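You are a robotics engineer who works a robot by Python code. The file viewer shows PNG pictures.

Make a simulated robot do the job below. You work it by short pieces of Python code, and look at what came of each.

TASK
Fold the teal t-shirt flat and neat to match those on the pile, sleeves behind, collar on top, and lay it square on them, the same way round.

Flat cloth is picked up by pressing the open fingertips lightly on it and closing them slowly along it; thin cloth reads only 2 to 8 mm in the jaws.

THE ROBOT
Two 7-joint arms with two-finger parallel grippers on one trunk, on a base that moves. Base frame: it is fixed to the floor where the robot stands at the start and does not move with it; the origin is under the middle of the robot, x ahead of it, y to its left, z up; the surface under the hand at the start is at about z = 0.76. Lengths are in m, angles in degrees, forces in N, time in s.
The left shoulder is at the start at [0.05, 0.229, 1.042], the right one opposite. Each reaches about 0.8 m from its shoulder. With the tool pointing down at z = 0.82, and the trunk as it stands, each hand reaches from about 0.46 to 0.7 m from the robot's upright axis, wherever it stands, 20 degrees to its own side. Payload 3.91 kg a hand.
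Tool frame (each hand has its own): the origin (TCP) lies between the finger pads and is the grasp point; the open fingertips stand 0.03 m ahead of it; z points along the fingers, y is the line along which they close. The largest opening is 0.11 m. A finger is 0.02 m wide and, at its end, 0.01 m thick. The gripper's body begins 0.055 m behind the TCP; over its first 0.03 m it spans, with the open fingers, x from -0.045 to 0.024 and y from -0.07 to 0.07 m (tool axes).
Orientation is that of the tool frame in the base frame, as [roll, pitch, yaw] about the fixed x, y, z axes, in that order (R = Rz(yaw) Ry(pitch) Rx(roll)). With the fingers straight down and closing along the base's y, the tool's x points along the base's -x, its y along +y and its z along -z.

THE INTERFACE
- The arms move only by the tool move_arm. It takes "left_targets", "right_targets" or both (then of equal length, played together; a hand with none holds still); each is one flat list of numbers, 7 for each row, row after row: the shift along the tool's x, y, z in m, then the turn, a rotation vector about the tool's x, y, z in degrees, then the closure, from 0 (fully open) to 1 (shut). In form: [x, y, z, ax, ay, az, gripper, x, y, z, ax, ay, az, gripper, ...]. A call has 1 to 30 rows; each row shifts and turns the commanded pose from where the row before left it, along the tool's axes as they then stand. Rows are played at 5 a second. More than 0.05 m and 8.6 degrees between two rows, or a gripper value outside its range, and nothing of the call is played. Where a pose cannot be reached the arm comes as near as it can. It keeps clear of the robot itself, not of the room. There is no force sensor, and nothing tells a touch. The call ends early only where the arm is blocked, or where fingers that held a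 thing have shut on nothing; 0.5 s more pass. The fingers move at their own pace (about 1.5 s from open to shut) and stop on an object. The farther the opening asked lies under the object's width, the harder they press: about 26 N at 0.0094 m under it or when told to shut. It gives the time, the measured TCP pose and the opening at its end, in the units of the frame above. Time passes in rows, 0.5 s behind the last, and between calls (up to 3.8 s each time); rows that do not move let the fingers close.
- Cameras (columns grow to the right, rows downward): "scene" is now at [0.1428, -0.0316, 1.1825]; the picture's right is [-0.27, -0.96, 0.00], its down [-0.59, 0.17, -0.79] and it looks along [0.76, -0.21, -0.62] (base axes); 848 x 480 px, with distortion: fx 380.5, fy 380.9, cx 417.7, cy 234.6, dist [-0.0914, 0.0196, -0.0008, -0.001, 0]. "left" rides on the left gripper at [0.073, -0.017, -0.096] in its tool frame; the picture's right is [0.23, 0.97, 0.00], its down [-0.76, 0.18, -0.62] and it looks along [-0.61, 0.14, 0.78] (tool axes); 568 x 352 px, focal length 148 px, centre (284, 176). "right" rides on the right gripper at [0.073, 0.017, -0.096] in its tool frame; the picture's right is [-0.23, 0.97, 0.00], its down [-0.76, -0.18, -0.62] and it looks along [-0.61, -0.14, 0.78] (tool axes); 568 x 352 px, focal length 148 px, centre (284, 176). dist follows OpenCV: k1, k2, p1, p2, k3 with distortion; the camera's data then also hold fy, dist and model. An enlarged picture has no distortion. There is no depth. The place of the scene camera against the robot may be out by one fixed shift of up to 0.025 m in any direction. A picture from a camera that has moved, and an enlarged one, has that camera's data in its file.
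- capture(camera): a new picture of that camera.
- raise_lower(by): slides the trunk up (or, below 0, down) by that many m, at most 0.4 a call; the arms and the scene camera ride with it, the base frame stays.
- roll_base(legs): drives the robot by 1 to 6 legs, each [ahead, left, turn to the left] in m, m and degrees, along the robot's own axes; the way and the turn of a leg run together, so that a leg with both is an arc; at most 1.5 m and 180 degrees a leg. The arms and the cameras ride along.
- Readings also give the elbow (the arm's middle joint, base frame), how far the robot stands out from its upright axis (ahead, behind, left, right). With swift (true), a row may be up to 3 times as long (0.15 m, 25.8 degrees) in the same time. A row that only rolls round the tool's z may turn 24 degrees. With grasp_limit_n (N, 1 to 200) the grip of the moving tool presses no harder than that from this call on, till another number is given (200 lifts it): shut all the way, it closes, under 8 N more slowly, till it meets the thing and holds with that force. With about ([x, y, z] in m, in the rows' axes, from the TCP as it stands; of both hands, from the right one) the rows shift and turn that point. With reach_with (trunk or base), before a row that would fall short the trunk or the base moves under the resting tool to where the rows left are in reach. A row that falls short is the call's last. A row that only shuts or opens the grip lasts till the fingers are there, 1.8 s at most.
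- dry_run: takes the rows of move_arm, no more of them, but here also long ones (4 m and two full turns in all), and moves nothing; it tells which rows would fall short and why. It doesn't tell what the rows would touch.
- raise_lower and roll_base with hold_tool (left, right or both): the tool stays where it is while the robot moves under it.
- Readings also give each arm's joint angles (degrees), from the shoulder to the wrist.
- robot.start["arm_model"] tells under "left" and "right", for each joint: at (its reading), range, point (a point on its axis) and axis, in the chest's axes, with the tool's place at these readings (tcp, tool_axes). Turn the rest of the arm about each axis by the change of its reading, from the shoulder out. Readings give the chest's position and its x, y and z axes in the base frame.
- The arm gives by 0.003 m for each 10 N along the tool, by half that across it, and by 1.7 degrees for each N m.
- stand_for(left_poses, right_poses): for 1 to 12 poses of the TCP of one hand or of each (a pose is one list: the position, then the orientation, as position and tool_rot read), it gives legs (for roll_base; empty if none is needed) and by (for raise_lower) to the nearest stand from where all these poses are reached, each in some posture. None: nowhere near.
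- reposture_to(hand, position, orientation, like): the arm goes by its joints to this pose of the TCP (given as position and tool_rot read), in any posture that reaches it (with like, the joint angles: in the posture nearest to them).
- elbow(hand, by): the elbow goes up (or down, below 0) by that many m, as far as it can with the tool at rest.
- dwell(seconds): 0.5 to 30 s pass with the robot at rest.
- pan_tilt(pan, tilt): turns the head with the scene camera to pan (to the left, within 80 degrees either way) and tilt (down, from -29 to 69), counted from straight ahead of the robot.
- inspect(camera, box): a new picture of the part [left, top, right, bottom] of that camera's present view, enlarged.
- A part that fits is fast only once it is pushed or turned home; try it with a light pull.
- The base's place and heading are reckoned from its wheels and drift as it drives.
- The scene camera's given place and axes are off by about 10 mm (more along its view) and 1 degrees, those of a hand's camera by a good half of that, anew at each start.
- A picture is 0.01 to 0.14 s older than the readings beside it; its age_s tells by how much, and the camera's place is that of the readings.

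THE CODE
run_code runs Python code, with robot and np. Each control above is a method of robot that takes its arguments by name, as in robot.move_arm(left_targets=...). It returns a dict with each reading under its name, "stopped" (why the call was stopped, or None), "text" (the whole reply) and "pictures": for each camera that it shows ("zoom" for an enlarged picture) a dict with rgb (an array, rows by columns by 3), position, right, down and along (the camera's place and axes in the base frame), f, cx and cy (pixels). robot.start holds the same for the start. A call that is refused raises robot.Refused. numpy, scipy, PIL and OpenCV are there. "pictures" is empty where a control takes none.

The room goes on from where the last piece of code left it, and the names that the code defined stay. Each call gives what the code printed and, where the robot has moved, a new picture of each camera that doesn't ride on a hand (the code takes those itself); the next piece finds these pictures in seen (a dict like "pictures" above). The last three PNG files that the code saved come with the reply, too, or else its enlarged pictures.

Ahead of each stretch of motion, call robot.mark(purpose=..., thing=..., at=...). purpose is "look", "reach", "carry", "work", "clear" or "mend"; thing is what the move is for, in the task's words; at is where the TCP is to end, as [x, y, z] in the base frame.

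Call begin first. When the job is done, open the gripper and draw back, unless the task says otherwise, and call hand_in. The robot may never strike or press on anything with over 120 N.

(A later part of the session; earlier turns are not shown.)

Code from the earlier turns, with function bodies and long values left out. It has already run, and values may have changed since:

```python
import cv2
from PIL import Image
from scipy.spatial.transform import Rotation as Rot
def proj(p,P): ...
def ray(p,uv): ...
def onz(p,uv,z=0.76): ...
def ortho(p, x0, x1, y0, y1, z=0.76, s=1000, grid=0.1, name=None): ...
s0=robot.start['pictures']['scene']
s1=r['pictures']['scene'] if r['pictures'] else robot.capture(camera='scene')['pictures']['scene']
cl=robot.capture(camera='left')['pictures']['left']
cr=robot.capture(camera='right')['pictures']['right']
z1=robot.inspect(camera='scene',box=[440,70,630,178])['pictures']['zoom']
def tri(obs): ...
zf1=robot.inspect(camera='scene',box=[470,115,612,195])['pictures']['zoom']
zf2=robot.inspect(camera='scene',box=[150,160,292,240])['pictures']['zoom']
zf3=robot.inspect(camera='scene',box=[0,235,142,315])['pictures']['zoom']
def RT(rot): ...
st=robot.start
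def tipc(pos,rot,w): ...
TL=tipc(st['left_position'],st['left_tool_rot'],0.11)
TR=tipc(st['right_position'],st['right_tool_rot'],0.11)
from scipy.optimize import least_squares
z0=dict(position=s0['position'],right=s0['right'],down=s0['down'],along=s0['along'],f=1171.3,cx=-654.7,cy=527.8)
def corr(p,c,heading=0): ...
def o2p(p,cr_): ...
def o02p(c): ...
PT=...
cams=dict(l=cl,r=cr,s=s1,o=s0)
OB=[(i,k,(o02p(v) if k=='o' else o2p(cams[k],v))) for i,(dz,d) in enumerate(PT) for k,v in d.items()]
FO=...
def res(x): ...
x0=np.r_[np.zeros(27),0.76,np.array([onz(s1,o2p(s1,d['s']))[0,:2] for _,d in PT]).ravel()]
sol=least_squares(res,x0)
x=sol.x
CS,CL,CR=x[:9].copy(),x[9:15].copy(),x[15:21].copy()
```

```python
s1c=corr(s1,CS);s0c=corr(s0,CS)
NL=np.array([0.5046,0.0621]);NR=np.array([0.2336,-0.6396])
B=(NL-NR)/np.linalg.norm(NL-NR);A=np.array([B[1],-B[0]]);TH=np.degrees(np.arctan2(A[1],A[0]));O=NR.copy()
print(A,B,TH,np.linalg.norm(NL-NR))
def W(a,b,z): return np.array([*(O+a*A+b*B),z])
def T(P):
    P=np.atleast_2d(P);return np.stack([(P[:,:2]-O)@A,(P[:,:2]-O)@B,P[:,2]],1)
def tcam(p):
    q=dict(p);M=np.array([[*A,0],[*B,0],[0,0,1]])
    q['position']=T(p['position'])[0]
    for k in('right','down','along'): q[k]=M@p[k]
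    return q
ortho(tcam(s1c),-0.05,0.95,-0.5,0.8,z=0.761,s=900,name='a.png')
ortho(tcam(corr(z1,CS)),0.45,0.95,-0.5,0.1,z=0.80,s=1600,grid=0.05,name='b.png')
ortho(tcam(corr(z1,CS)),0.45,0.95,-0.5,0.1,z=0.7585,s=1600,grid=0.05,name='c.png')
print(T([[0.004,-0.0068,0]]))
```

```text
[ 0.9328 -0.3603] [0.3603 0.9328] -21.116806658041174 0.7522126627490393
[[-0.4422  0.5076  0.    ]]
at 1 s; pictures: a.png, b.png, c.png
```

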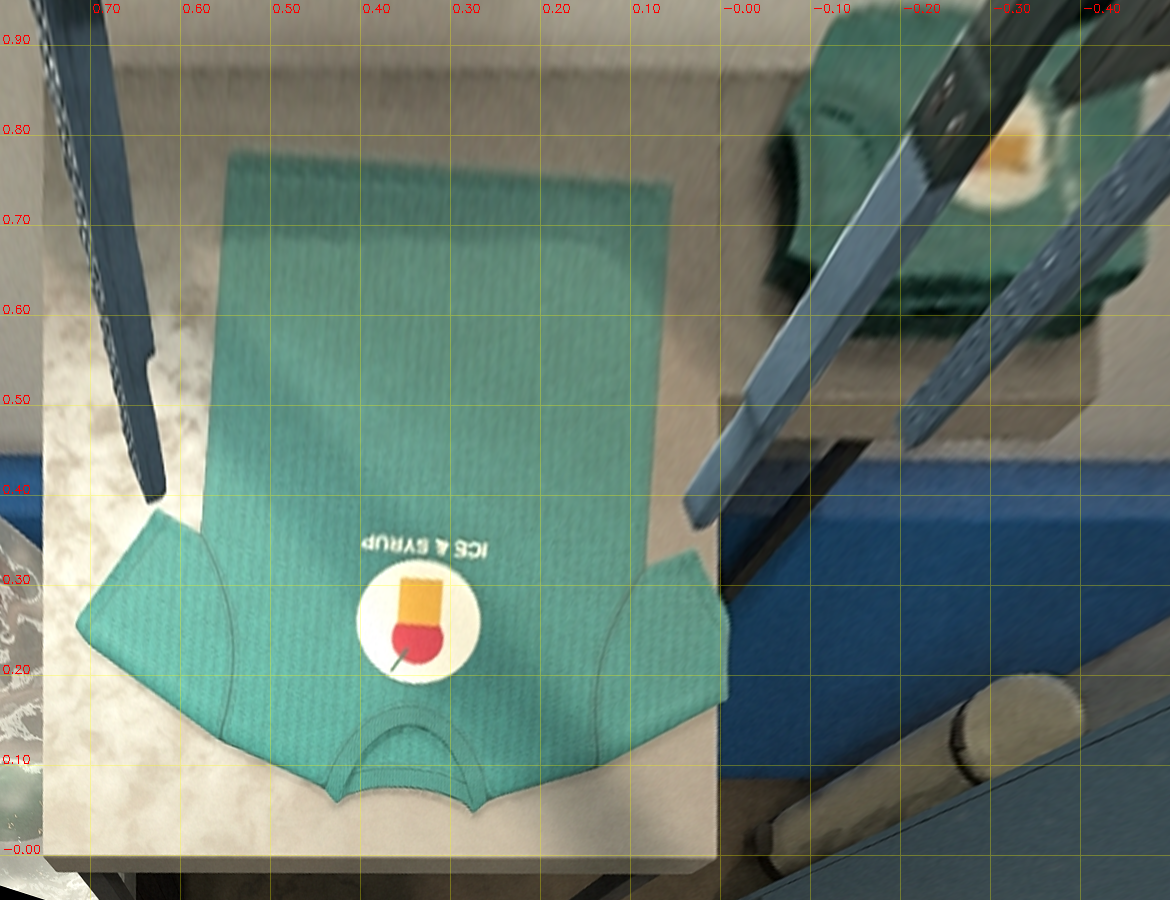

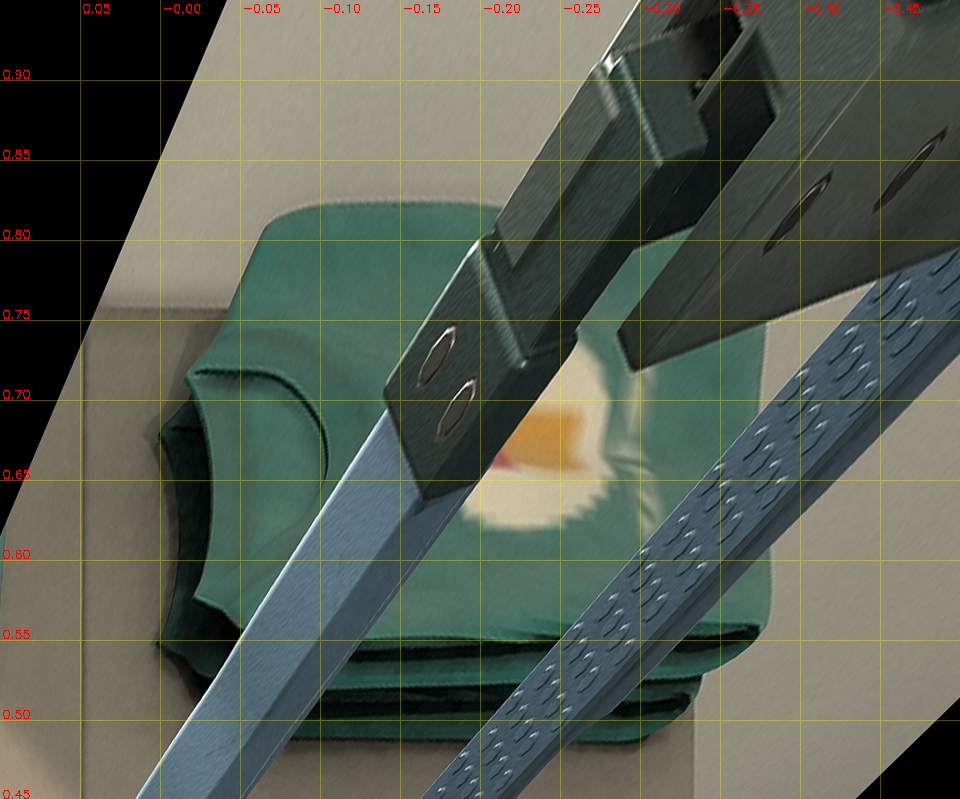

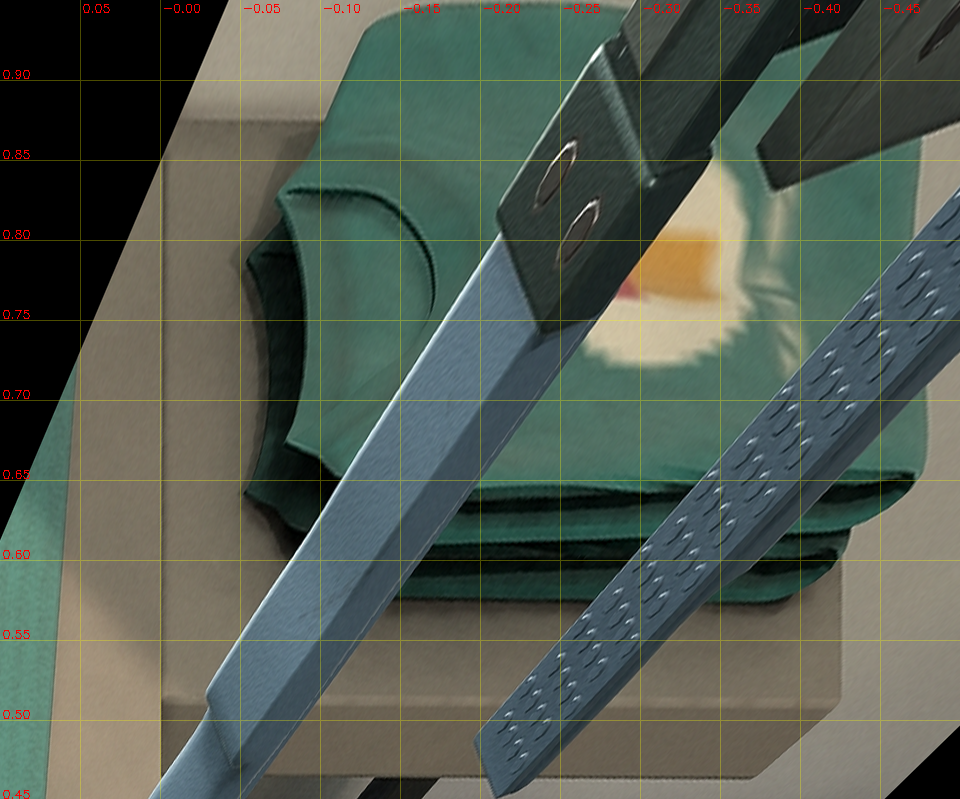

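```python
robot.mark(purpose='look',thing='floor beside the table',at=[0.3568,-0.4563,1.0052])
r=robot.pan_tilt(pan=-80,tilt=38)
s2=r['pictures']['scene'];s2c=corr(s2,CS)
ortho(tcam(s2c),-1.3,1.0,-1.5,0.9,z=0.0,s=400,grid=0.2,name='a.png');
ortho(tcam(corr(cr,CR)),-1.3,1.0,-1.5,0.9,z=0.0,s=400,grid=0.2,name='b.png');
```

```text
Traceback (most recent call last):
  File "code10", line 4, in <module>
    s2=r['pictures']['scene'];s2c=corr(s2,CS)
       ~~~~~~~~~~~~~^^^^^^^^^
KeyError: 'scene'
at 3 s; pictures: scene
```

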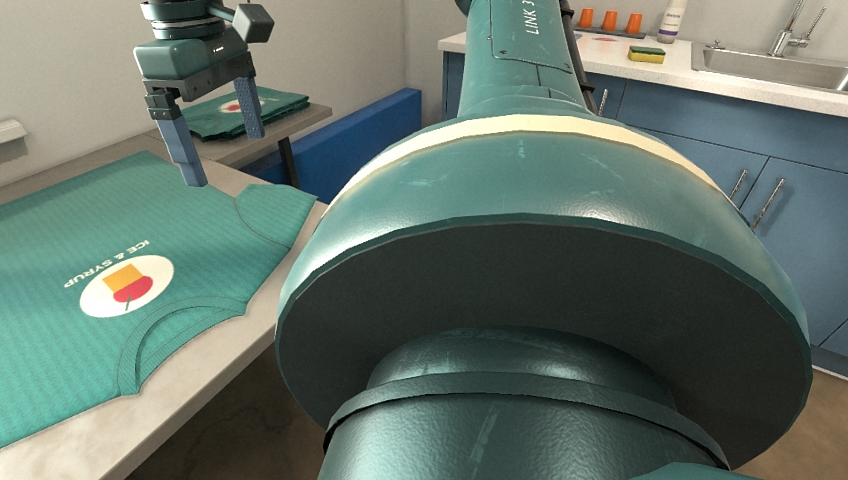

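```python
s2=seen['scene'];s2c=corr(s2,CS)
def ona(p,uv,a):
    p=tcam(p);d=ray(p,uv);t=(a-p['position'][0])/d[:,0];return p['position']+d*t[:,None]
def onb(p,uv,b):
    p=tcam(p);d=ray(p,uv);t=(b-p['position'][1])/d[:,1];return p['position']+d*t[:,None]
print('counter foot',T(onz(s2c,[(815,366),(847,377)],0)),T(onz(s1c,[(668,307)],0)))
print('counter top',onb(s2c,[(440,42),(600,66),(847,105)],-0.80))
for a in (0.875,0.84,0.80,0.77): print(a,ona(s1c,[(363,83),(363,92),(347,74),(345,103)],a),ona(s0c,[(568,70),(568,80)],a))
zs=robot.inspect(camera='scene',box=[0,90,142,170])['pictures']['zoom'];Image.fromarray(zs['rgb']).save('a.png')
Image.fromarray(s1['rgb'][20:140,250:420]).resize((1020,720),Image.LANCZOS).save('b.png')
AM=robot.start['arm_model']
def fk(h,q,allp=False):
    m=AM[h];R=np.eye(3);t=np.zeros(3);pts=[]
    for i in range(7):
        p=np.array(m['point'][i]);ax=np.array(m['axis'][i]);ax=ax/np.linalg.norm(ax)
        pts.append(R@p+t)
        Ri=Rot.from_rotvec(ax*np.radians(q[i]-m['at'][i])).as_matrix()
        t=R@(p-Ri@p)+t;R=R@Ri
    P=R@np.array(m['tcp'])+t;Rt=R@np.array(m['tool_axes']).T
    return (P,Rt,np.array(pts)) if allp else (P,Rt)
print(fk('left',AM['left']['at']),RT(st['left_tool_rot']))
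```

```text
counter foot [[-1.212  -0.9202  0.    ]
 [-1.3083 -0.9227  0.    ]] [[ 0.3437 -0.875   0.    ]]
counter top [[ 0.3296 -0.8     0.9063]
 [-0.1976 -0.8     0.8996]
 [-0.7757 -0.8     0.9041]]
0.875 [[0.875  0.2386 0.8787]
 [0.875  0.2409 0.8519]
 [0.875  0.2844 0.9096]
 [0.875  0.2997 0.8252]] [[0.875  0.2388 0.8851]
 [0.875  0.233  0.8569]]
0.84 [[0.84   0.2463 0.8875]
 [0.84   0.2485 0.8615]
 [0.84   0.2907 0.9175]
 [0.84   0.3056 0.8356]] [[0.84   0.2481 0.8936]
 [0.84   0.2425 0.8662]]
0.8 [[0.8    0.2551 0.8976]
 [0.8    0.2572 0.8725]
 [0.8    0.2979 0.9264]
 [0.8    0.3122 0.8474]] [[0.8    0.2588 0.9033]
 [0.8    0.2533 0.8769]]
0.77 [[0.77   0.2616 0.9051]
 [0.77   0.2637 0.8807]
 [0.77   0.3033 0.9332]
 [0.77   0.3173 0.8563]] [[0.77   0.2667 0.9106]
 [0.77   0.2614 0.8849]]
(array([ 0.4091, -0.0598,  0.0041]), array([[-1.    , -0.0067, -0.0051],
       [-0.0067,  1.    , -0.0058],
       [ 0.0051, -0.0058, -1.    ]])) [[-1.     -0.007  -0.0052]
 [-0.007   1.     -0.0053]
 [ 0.0052 -0.0052 -1.    ]]
at 3 s; pictures: a.png, b.png
```

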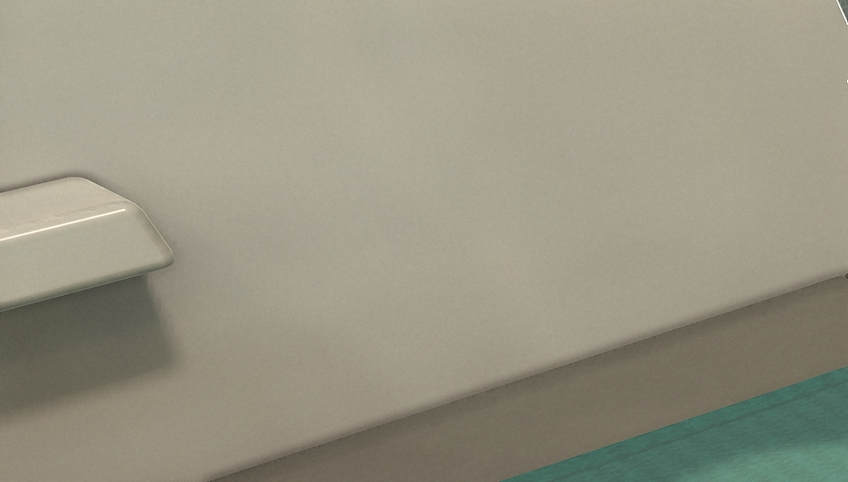

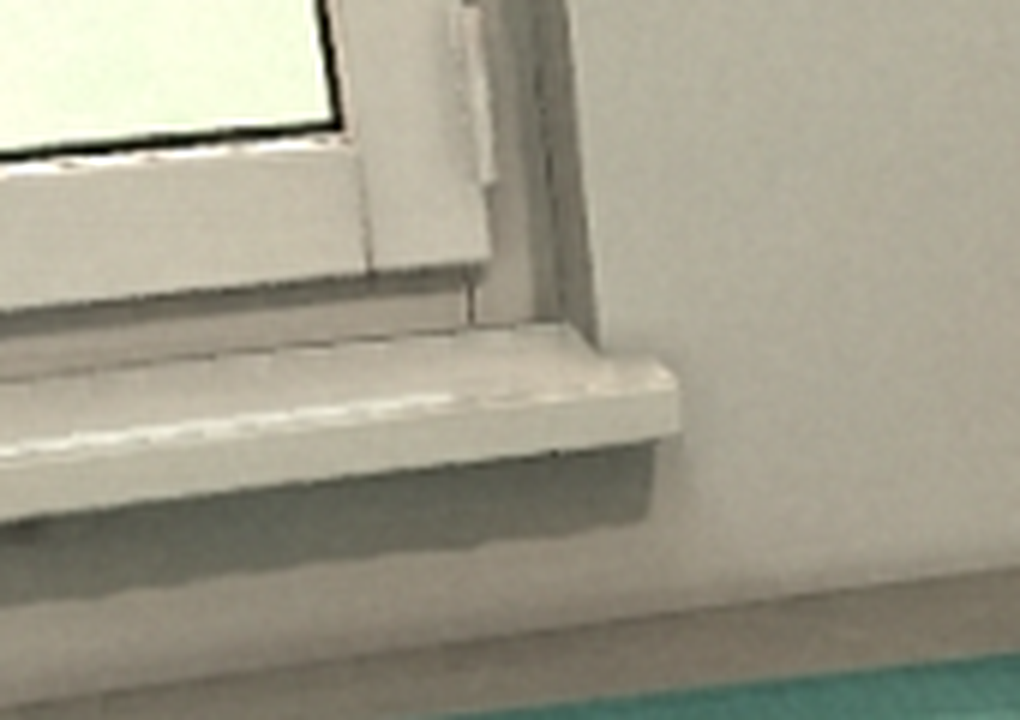

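```python
MT=np.array([[*A,0],[*B,0],[0,0,1]]).T   # table -> base rotation
def Rtool(z,x):
    z=np.array(z,float);z/=np.linalg.norm(z);x=np.array(x,float);x=x-z*(x@z);x/=np.linalg.norm(x)
    return np.stack([x,np.cross(z,x),z],1)
def Rz(d): return Rot.from_euler('z',d,degrees=True).as_matrix()
def ik(h,p,R,q0,w=0.0004):
    rg=np.array(AM[h]['range']);q0=np.clip(q0,rg[:,0]+1,rg[:,1]-1)
    def f(q):
        P,Rt=fk(h,q);return np.r_[P-p,0.2*Rot.from_matrix(R.T@Rt).as_rotvec(),w*np.radians(q-q0)]
    s=least_squares(f,q0,bounds=(rg[:,0],rg[:,1]),xtol=1e-5,max_nfev=40);return s.x,np.linalg.norm(s.fun[:6])
def plan(h,stand,poses,q0,cz=1.0417,pr=True):
    # stand=(a,b,heading in table frame); poses in the table frame
    Rr=Rz(stand[2]);q=np.array(q0,float);out=[]
    for p,R in poses:
        pc=Rr.T@(np.array(p)-[stand[0],stand[1],cz]);q,e=ik(h,pc,Rr.T@R,q)
        pts=fk(h,q,True)[2];el=Rr@pts[3]+[stand[0],stand[1],cz]
        out.append((q,e,el))
        if pr: print(h[0],np.round(p,3),'err %.4f'%e,np.round(q),'elbow',np.round(el,2))
    return out
def R1(h,phi):
    f=np.radians(phi);return Rtool([0,np.sin(f),-np.cos(f)],[1,0,0] if h=='right' else [-1,0,0])
def tcp(tip,R): return np.array(tip)-0.03*R[:,2]
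for stand in [(0.27,-0.35,90)]:
  for h,a,b0,q0 in(('right',0.735,0.165,[50,60,-20,70,110,-90,-60]),('left',0.09,0.21,[90,20,-80,70,110,-90,-60])):
    path=[((a,b0,0.9),0),((a,b0,0.76),0),((a-.01,0.15,1.0),20),((a-.03,0.06,1.29),50),((a-.03,0.2,1.16),55),((a-.03,0.32,1.05),55),((a-.03,0.18,0.9),45),((a-.03,0.04,0.77),30)]
    plan(h,stand,[(tcp(p,R1(h,f)),R1(h,f)) for p,f in path],q0)
```

```text
r [0.735 0.165 0.93 ] err 0.0000 [  75.   55.  -48.   68.   70. -114.  -84.] elbow [ 0.74 -0.11  1.01]
r [0.735 0.165 0.79 ] err 0.0000 [ 59.  56. -50.  69.  69. -96. -84.] elbow [ 0.75 -0.13  0.96]
r [0.725 0.14  1.028] err 0.0000 [  76.   65.  -38.   88.   75. -109.  -76.] elbow [ 0.77 -0.16  1.02]
r [0.705 0.037 1.309] err 0.0000 [ 128.   63.  -54.   84.   81. -115.  -73.] elbow [ 0.77 -0.18  1.15]
r [0.705 0.175 1.177] err 0.0000 [103.  70. -59.  92.  76. -82. -71.] elbow [ 0.78 -0.18  1.08]
r [0.705 0.295 1.067] err 0.0000 [ 90.  60. -65.  76.  70. -62. -74.] elbow [ 0.76 -0.13  1.05]
r [0.705 0.159 0.921] err 0.0000 [ 78.  86. -75. 110.  69. -53. -60.] elbow [ 0.81 -0.26  1.04]
r [0.705 0.025 0.796] err 0.0000 [ 68. 101. -88. 125.  65. -45. -56.] elbow [ 0.81 -0.34  1.06]
l [0.09 0.21 0.93] err 0.0000 [ 98.  30. -89.  72.  95. -97. -48.] elbow [-0.1  -0.02  1.08]
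l [0.09 0.21 0.79] err 0.0000 [ 86.  30. -94.  72.  88. -83. -47.] elbow [-0.1  -0.02  1.02]
l [0.08  0.14  1.028] err 0.0000 [105.  44. -78. 103.  88. -99. -32.] elbow [-0.16 -0.07  1.1 ]
l [0.06  0.037 1.309] err 0.0000 [ 135.   42.  -65.   97.   89. -113.  -36.] elbow [-0.15 -0.14  1.22]
l [0.06  0.175 1.177] err 0.0000 [115.  48. -74. 105.  69. -88. -35.] elbow [-0.17 -0.1   1.14]
l [0.06  0.295 1.067] err 0.0000 [101.  41. -82.  90.  57. -69. -38.] elbow [-0.15 -0.06  1.09]
l [0.06  0.159 0.921] err 0.0000 [ 91.  57. -88. 123.  50. -75. -18.] elbow [-0.21 -0.11  1.04]
l [0.06  0.025 0.796] err 0.0000 [ 78.  63. -98. 140.  42. -78.  -6.] elbow [-0.23 -0.15  1.01]
at 3 s; pictures: none, as the robot has not moved
```

```python
from scipy.spatial.transform import Slerp
from scipy.interpolate import PchipInterpolator
S={}
def upd(r,show=True):
    for h in('left','right'):
        S[h]=dict(p=np.array(r[h+'_position']),R=RT(r[h+'_tool_rot']),w=r[h+'_width'],q=np.array(r[h+'_joint angles']),el=np.array(r[h+'_elbow']),g=S.get(h,{}).get('g',0.0))
    S['base']=np.array(r['robot x, y, heading']);S['r']=r
    if show:
        print('t',r['clock'],'stopped',r['stopped'],'base',S['base'],'T',T([[*S['base'][:2],0]])[0,:2],'hd %.1f'%(S['base'][2]-TH),'chest',r['chest position'],'out',r['stands out'])
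        for h in('left','right'):
            R=MT.T@S[h]['R'];print(' ',h,'tipT',T(S[h]['p']+0.03*S[h]['R'][:,2])[0],'z',R[:,2].round(2),'x',R[:,0].round(2),'w',S[h]['w'],'q',S[h]['q'].round(),'elT',T(S[h]['el'])[0].round(2))
    return r
upd(r)
def rows_from(h,poses):
    p,R=S[h]['p'],S[h]['R'];o=[]
    for P,Q,g in poses:
        o+=[*(R.T@(P-p)),*np.degrees(Rot.from_matrix(R.T@Q).as_rotvec()),float(g)];p,R=P,Q
    return [float(v) for v in o]
def spline(h,way,n,ease=True):
    # way: list of (fraction, tcp position, R, grip) in the base frame; starts from the present pose
    ts=[0]+[w[0] for w in way];P=np.array([S[h]['p']]+[w[1] for w in way]);Rs=[S[h]['R']]+[w[2] for w in way];G=[S[h]['g']]+[w[3] for w in way]
    u=np.arange(1,n+1)/n
    if ease: u=0.45*u+0.55*(0.5-0.5*np.cos(np.pi*u))
    u=np.clip(u,0,1)
    f=PchipInterpolator(ts,P);sl=Slerp(ts,Rot.from_matrix(Rs))
    return [(f(t),sl(t).as_matrix(),np.interp(t,ts,G)) for t in u]
def go(L=None,Rr=None,dry=False,**kw):
    a={}
    for h,ps in(('left',L),('right',Rr)):
        if ps is not None:
            a[h+'_targets']=rows_from(h,ps);m=np.array(a[h+'_targets']).reshape(-1,7)
            if dry: print(h,'max step %.3f m %.1f deg'%(np.linalg.norm(m[:,:3],axis=1).max(),np.linalg.norm(m[:,3:6],axis=1).max()))
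    if dry:
        r=robot.dry_run(**a);print(r['text']);return r
    r=robot.move_arm(**a,**kw)
    for h,ps in(('left',L),('right',Rr)):
        if ps is not None: S[h]['g']=ps[-1][2]
    upd(r)
    if r['stopped']: print(r['text'])
    return r
def grip(w): return 1-w/0.11
def cap(c,name=None,k=2):
    p=robot.capture(camera=c)['pictures'][c]
    if name: Image.fromarray(p['rgb']).resize((p['rgb'].shape[1]*k,p['rgb'].shape[0]*k),Image.LANCZOS).save(name)
    return corr(p,CS,S['base'][2]) if c=='scene' else corr(p,CL if c=='left' else CR)
L=spline('left',[(1,np.array([0.50,0.15,0.98]),Rtool([0,0,-1],[0,1,0]),grip(0.055))],16)
Rr=spline('right',[(1,np.array([0.46,-0.43,0.97]),Rtool([0,0,-1],[0,-1,0]),grip(0.055))],16)
go(L,Rr,dry=True);
```

```text
t 2.8 stopped None base [ 0.004  -0.0068  0.2   ] T [-0.4422  0.5076] hd 21.3 chest [0.0001, -0.0, 1.0417] out [0.46, 0.3, 0.3, 0.58]
  left tipT [-0.0452  0.6039  1.016 ] z [-0.   -0.01 -1.  ] x [-0.93 -0.37  0.01] w 0.1099 q [118.   3. -90.  78. 118. -97.  77.] elT [-0.23  0.84  1.19]
  right tipT [0.0489 0.2154 0.9752] z [ 0. -0. -1.] x [-0.94 -0.35  0.  ] w 0.1099 q [  2. 111.  10. 103. 113. -96.  16.] elT [-0.2   0.05  1.16]
left max step 0.019 m 7.4 deg
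right max step 0.009 m 7.4 deg
every row is in reach
at 3 s; pictures: scene
```

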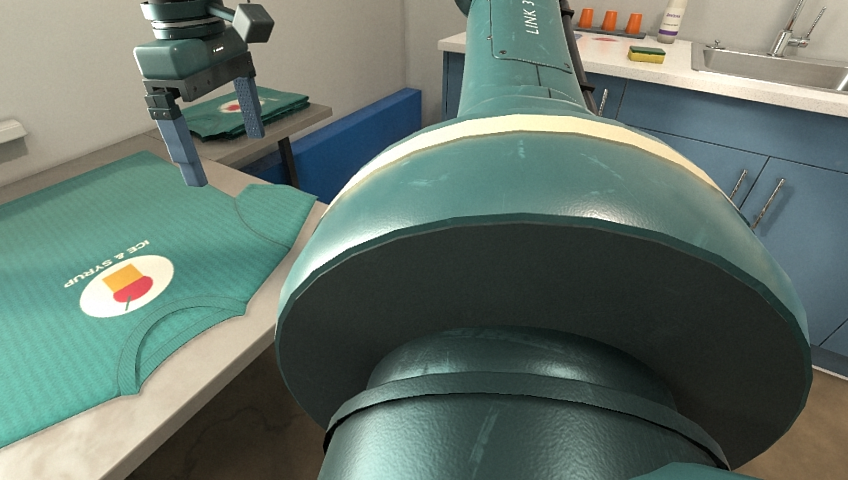

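```python
robot.mark(purpose='reach',thing='teal t-shirt',at=[0.46,-0.43,0.97])
go(L,Rr)
cl2=cap('left','a.png');cr2=cap('right','b.png')
ortho(tcam(cr2),-1.3,1.0,-1.0,1.3,z=0.0,s=400,grid=0.2,name='c.png');
```

```text
t 6.4 stopped None base [ 0.004  -0.0068  0.2   ] T [-0.4422  0.5076] hd 21.3 chest [0.0001, -0.0, 1.042] out [0.56, 0.3, 0.44, 0.55]
  left tipT [-0.036   0.8326  0.9502] z [ 0.   -0.01 -1.  ] x [-0.36  0.93 -0.01] w 0.0549 q [ 104.   32.  -87.   86.  101. -101.  -35.] elT [-0.29  0.98  1.11]
  right tipT [0.1354 0.277  0.9398] z [-0.  0. -1.] x [ 0.36 -0.93 -0.  ] w 0.0549 q [-35. 122.  33.  87. 117. -85. -76.] elT [-0.12  0.12  1.18]
at 6 s; pictures: scene, a.png, b.png, c.png
```

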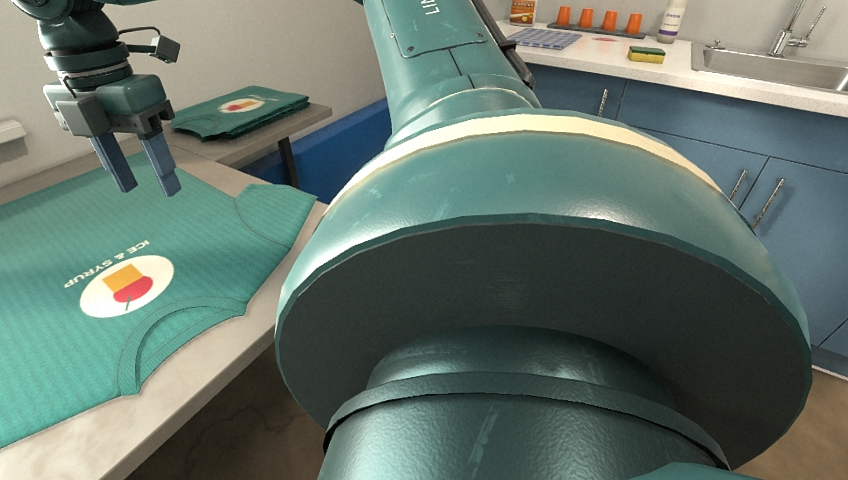

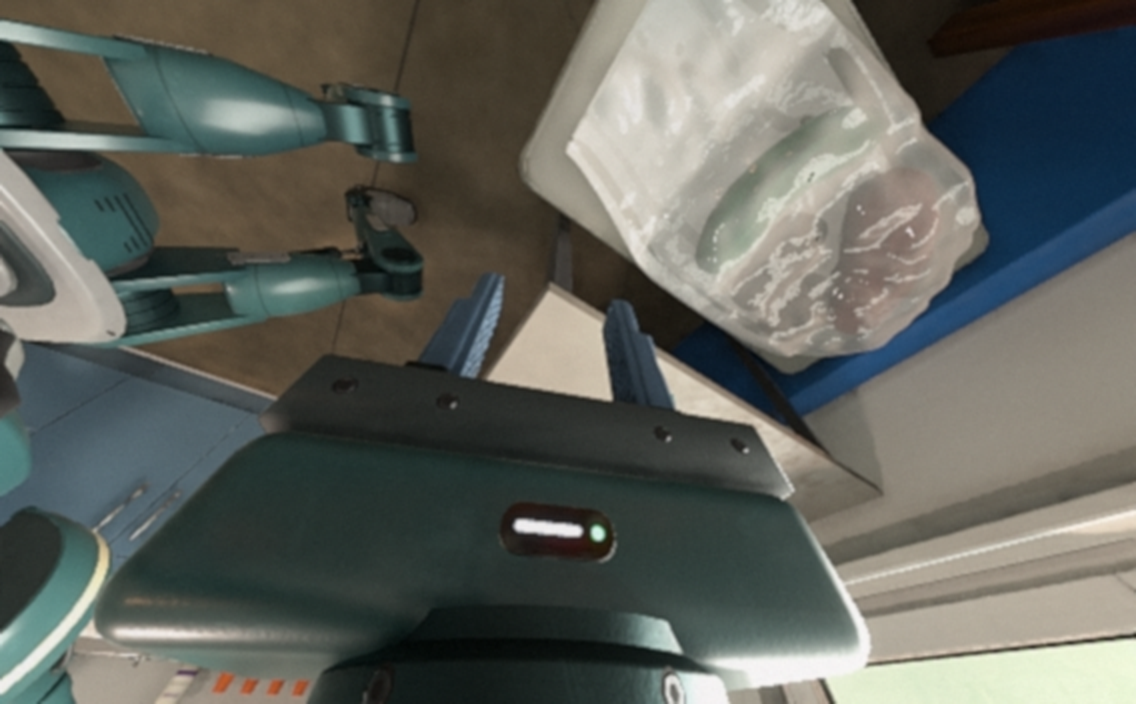

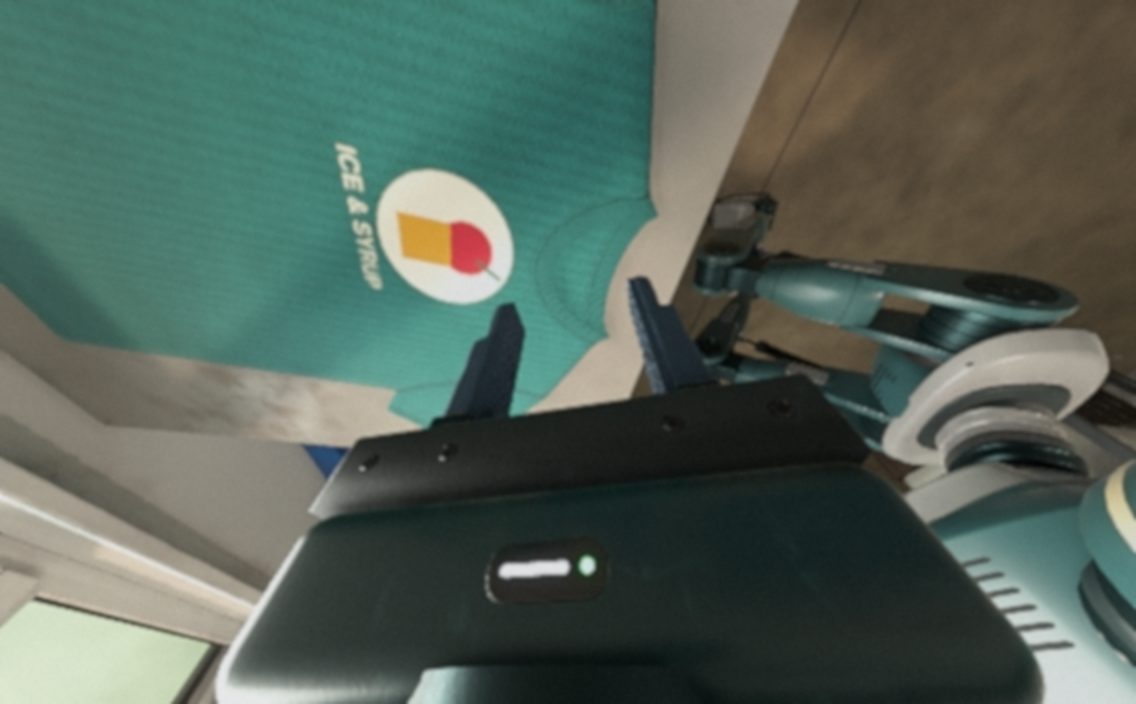

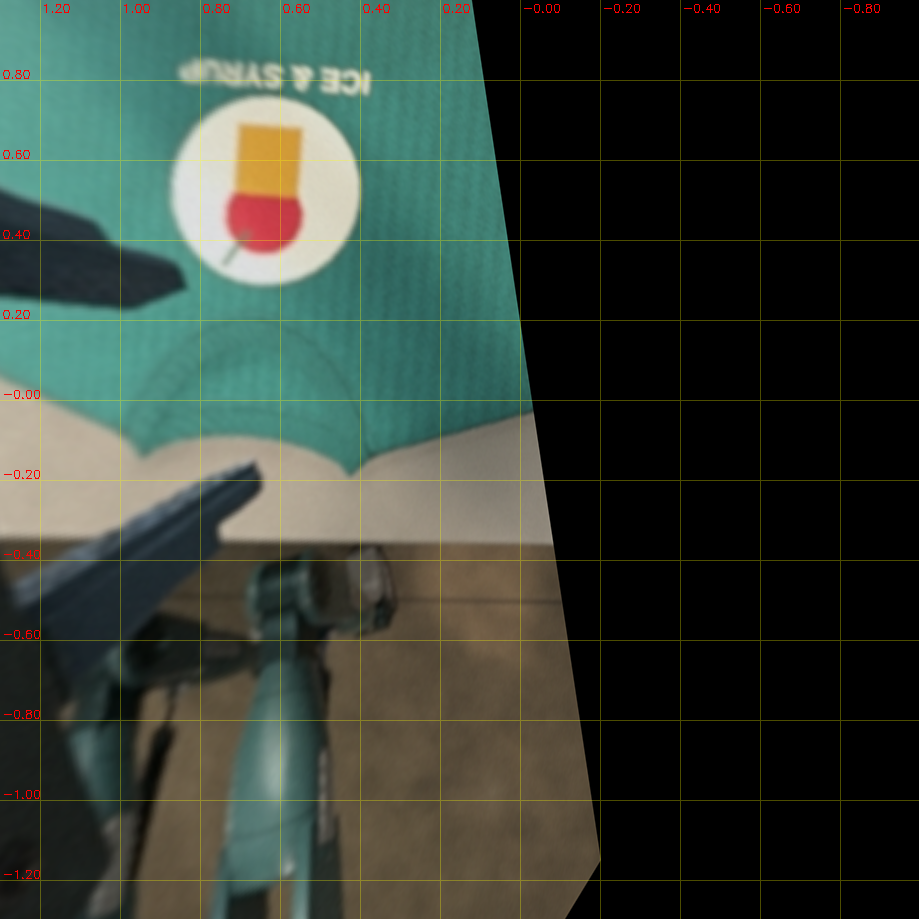

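```python
zp=corr(robot.inspect(camera='scene',box=[160,65,340,167])['pictures']['zoom'],CS)
Image.fromarray(zp['rgb']).save('a.png')
ortho(tcam(zp),0.45,0.95,-0.5,0.1,z=0.792,s=1600,grid=0.05,name='b.png');
```

```text
at 6 s; pictures: a.png, b.png
```

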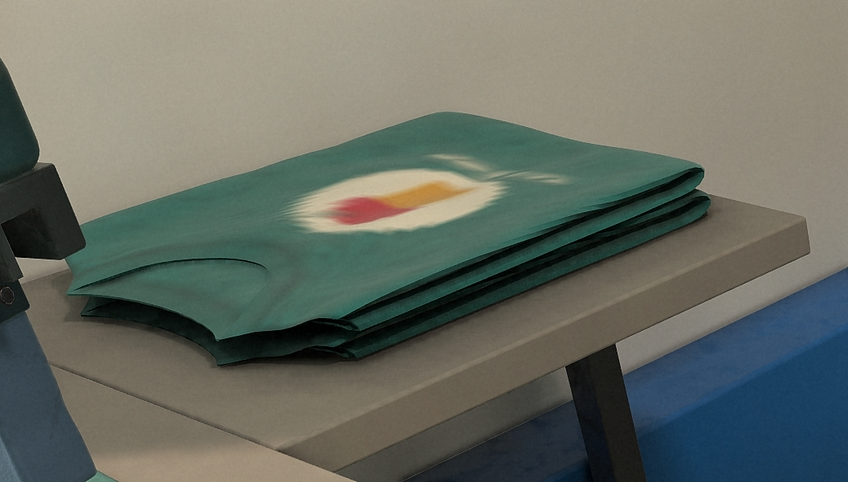

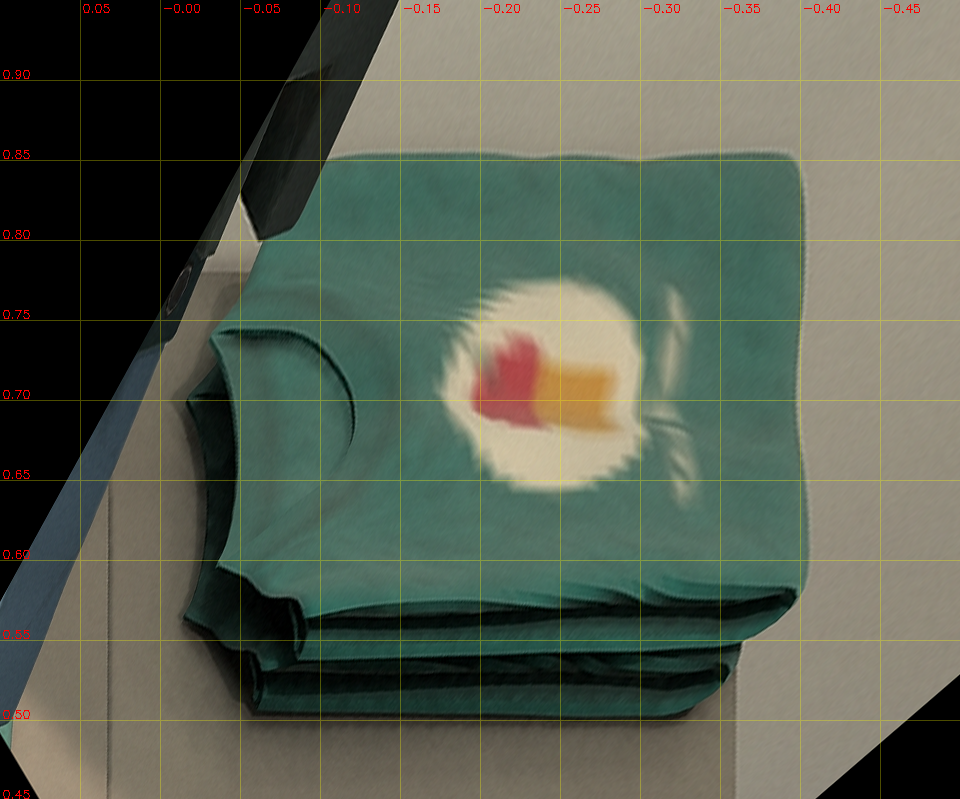

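```python
def leg(fr,to):
    # table-frame poses (a,b,heading)
    th=np.radians(to[2]-fr[2]);D=(Rz(fr[2]).T@np.array([to[0]-fr[0],to[1]-fr[1],0]))[:2]
    if abs(th)>1e-4:
        V=np.array([[np.sin(th),-(1-np.cos(th))],[1-np.cos(th),np.sin(th)]])/th;D=np.linalg.solve(V,D)
    return [float(D[0]),float(D[1]),float(np.degrees(th))]
def stand():
    t=T([[*S['base'][:2],0]])[0];return (t[0],t[1],S['base'][2]-TH)
robot.mark(purpose='reach',thing='teal t-shirt',at=[float(v) for v in W(0.70,0.13,0.97)])
upd(robot.pan_tilt(pan=-12,tilt=45),False)
lg=leg(stand(),(-0.17,-0.36,90));print(lg)
r=upd(robot.roll_base(legs=[lg]));print(r['text'][-300:])
s3=cap('scene');cr3=cap('right','b.png');cl3=cap('left','c.png')
ortho(tcam(s3),-0.3,0.95,-0.5,0.8,z=0.7585,s=700,name='a.png');
```

```text
[-0.5979918697363029, -0.7587712237800509, 68.68319334195883]
t 15.1 stopped None base [-0.0499 -0.9211 68.6   ] T [-0.163  -0.3647] hd 89.7 chest [-0.0486, -0.9223, 1.042] out [0.56, 0.3, 0.44, 0.55]
  left tipT [-0.3096  0.1352  0.95  ] z [ 0.  0. -1.] x [-1. -0. -0.] w 0.0549 q [ 104.   32.  -87.   86.  101. -101.  -35.] elT [-0.54 -0.05  1.11]
  right tipT [0.2699 0.0927 0.9398] z [-0. -0. -1.] x [ 1.   -0.01  0.  ] w 0.0549 q [-35. 122.  33.  87. 117. -85. -76.] elT [ 0.32 -0.2   1.18]
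nk travel left (down, up): [-0.262, 0.241]
robot x, y, heading: [-0.0499, -0.9211, 68.6]
stands out: [0.56, 0.3, 0.44, 0.55]
chest position: [-0.0486, -0.9223, 1.042]
chest axes: [[0.3637, 0.9315, 0.0], [-0.9315, 0.3637, 0.0002], [0.0002, -0.0001, 1.0]]
head pan, tilt: [-12.1, 44.9]
cut short: leg 1
at 15 s; pictures: scene, b.png, c.png, a.png
```

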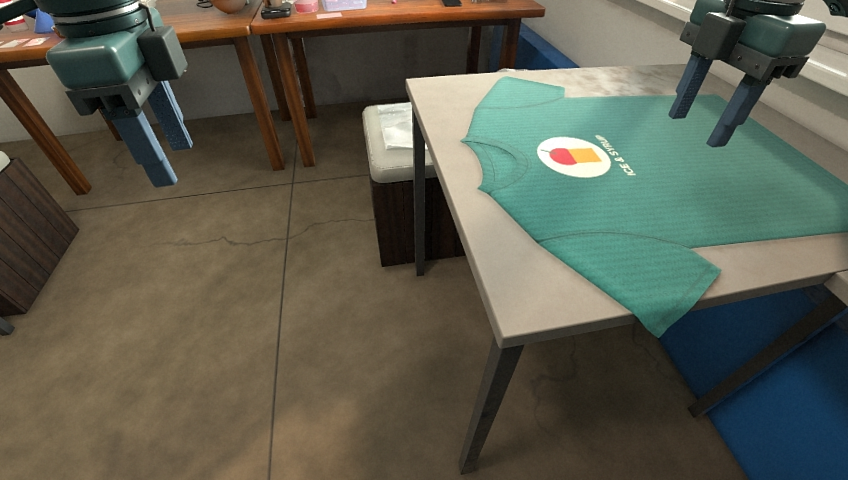

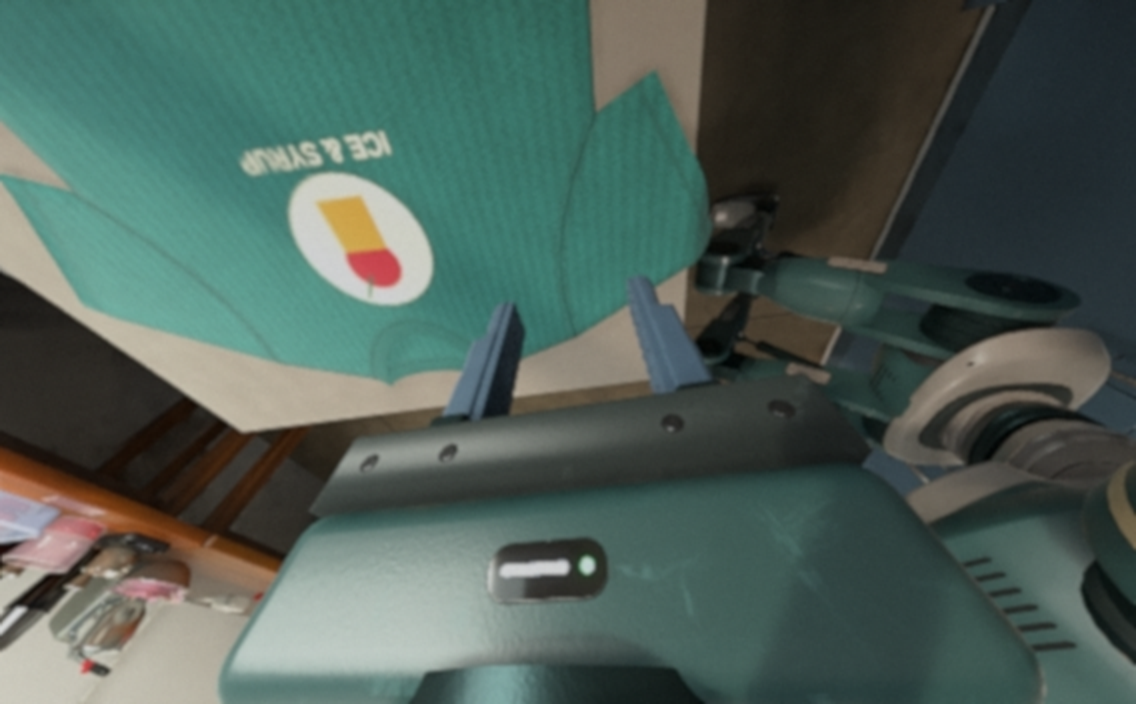

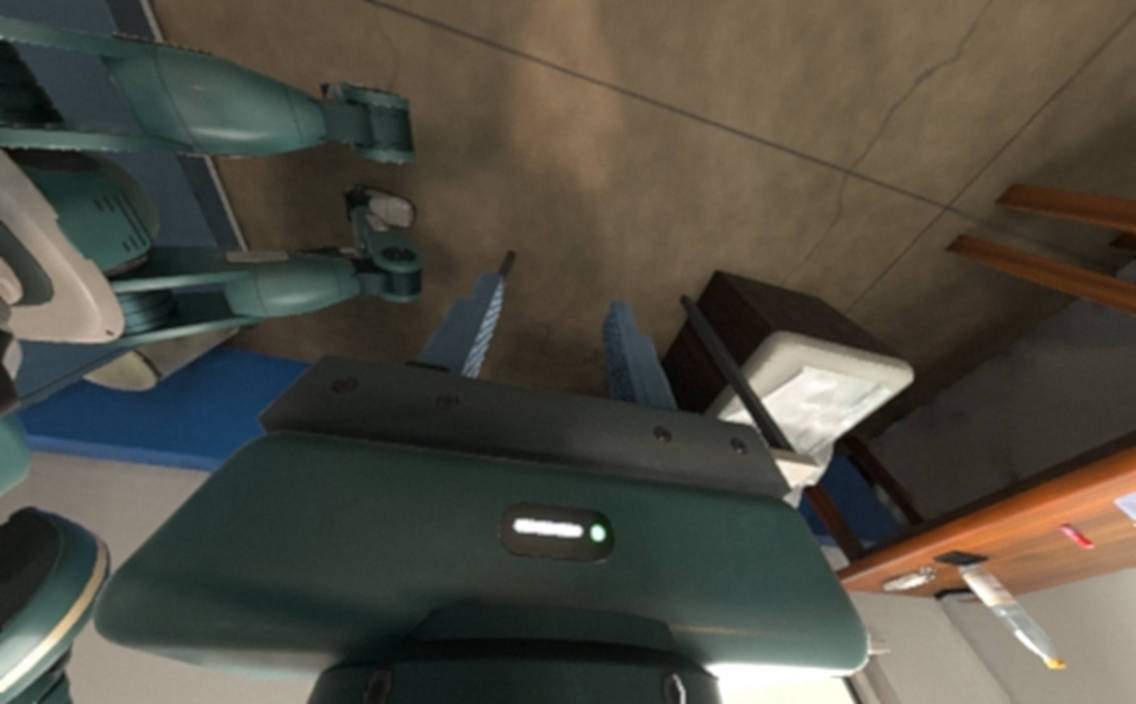

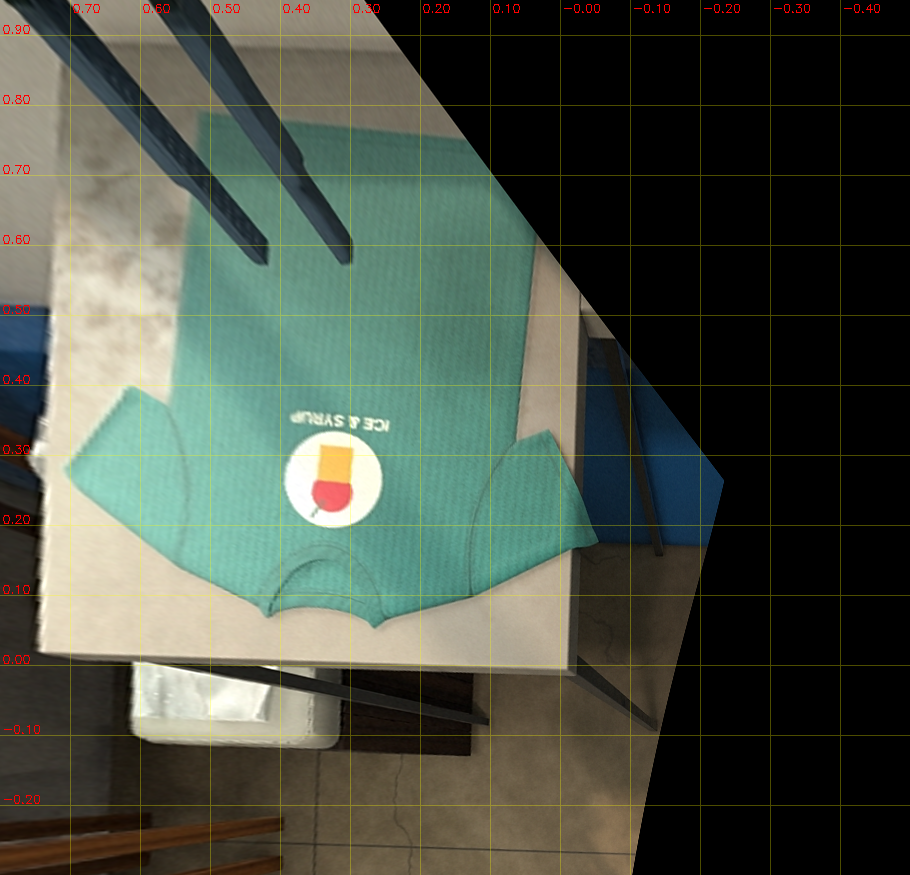

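```python
print(r['text'][:200])
def reframe(a0,b0,deg):
    # the true table origin is seen at (a0,b0) of the present frame, turned by deg
    global O,A,B,TH,MT
    O=O+a0*A+b0*B;TH=TH+deg;A=np.array([np.cos(np.radians(TH)),np.sin(np.radians(TH))]);B=np.array([-A[1],A[0]]);MT=np.array([[*A,0],[*B,0],[0,0,1]]).T
print(T(onz(s3,[(503,337),(405,79),(846,263)],0.7585)),T(onz(s3,[(697,415),(468,473)],0)))
reframe(-0.005,-0.011,-1.8)
print(stand())
lg=leg(stand(),(0.235,-0.35,90));print(lg)
r=upd(robot.roll_base(legs=[lg]));print(r['text'][-100:])
s4=cap('scene');cr4=cap('right','b.png');cl4=cap('left','c.png')
ortho(tcam(s4),-0.1,0.95,-0.3,0.8,z=0.761,s=900,name='a.png');
```

```text
clock: 15.1
left_position: [-0.0066, -0.4019, 0.98]
left_tool_rot: [180.0, 0.2, 158.9]
left_width: 0.0549
left_joint angles: [103.9, 32.5, -87.1, 85.7, 101.3, -100.9, -35.1]
left_elbow: [-0.2869, -0.4
[[-0.006  -0.0104  0.7585]
 [ 0.0167  0.7413  0.7585]
 [ 0.5429 -0.0193  0.7585]] [[ 0.7508 -0.0168  0.    ]
 [ 0.0268  0.0029  0.    ]]
(np.float64(-0.14685722531350673), np.float64(-0.35852316391093647), np.float64(91.51680665804116))
[0.0034681613574988534, -0.3819477415188458, -1.5168066580411619]
t 18.9 stopped None base [ 0.3162 -1.0652 66.9   ] T [ 0.2465 -0.3487] hd 89.8 chest [0.3157, -1.0669, 1.0418] out [0.56, 0.3, 0.44, 0.55]
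  left tipT [0.0965 0.1494 0.9504] z [ 0.  0. -1.] x [-1.   -0.01 -0.  ] w 0.0549 q [ 104.   32.  -87.   86.  101. -101.  -35.] elT [-0.13 -0.04  1.11]
  right tipT [0.6761 0.1094 0.9396] z [-0.  0. -1.] x [ 1. -0. -0.] w 0.0549 q [-35. 122.  33.  87. 117. -85. -76.] elT [ 0.73 -0.19  1.18]
3891, 0.9212, 0.0], [-0.9212, 0.3891, 0.0008], [0.0007, -0.0003, 1.0]]
head pan, tilt: [-12.1, 44.9]
at 19 s; pictures: scene, b.png, c.png, a.png
```

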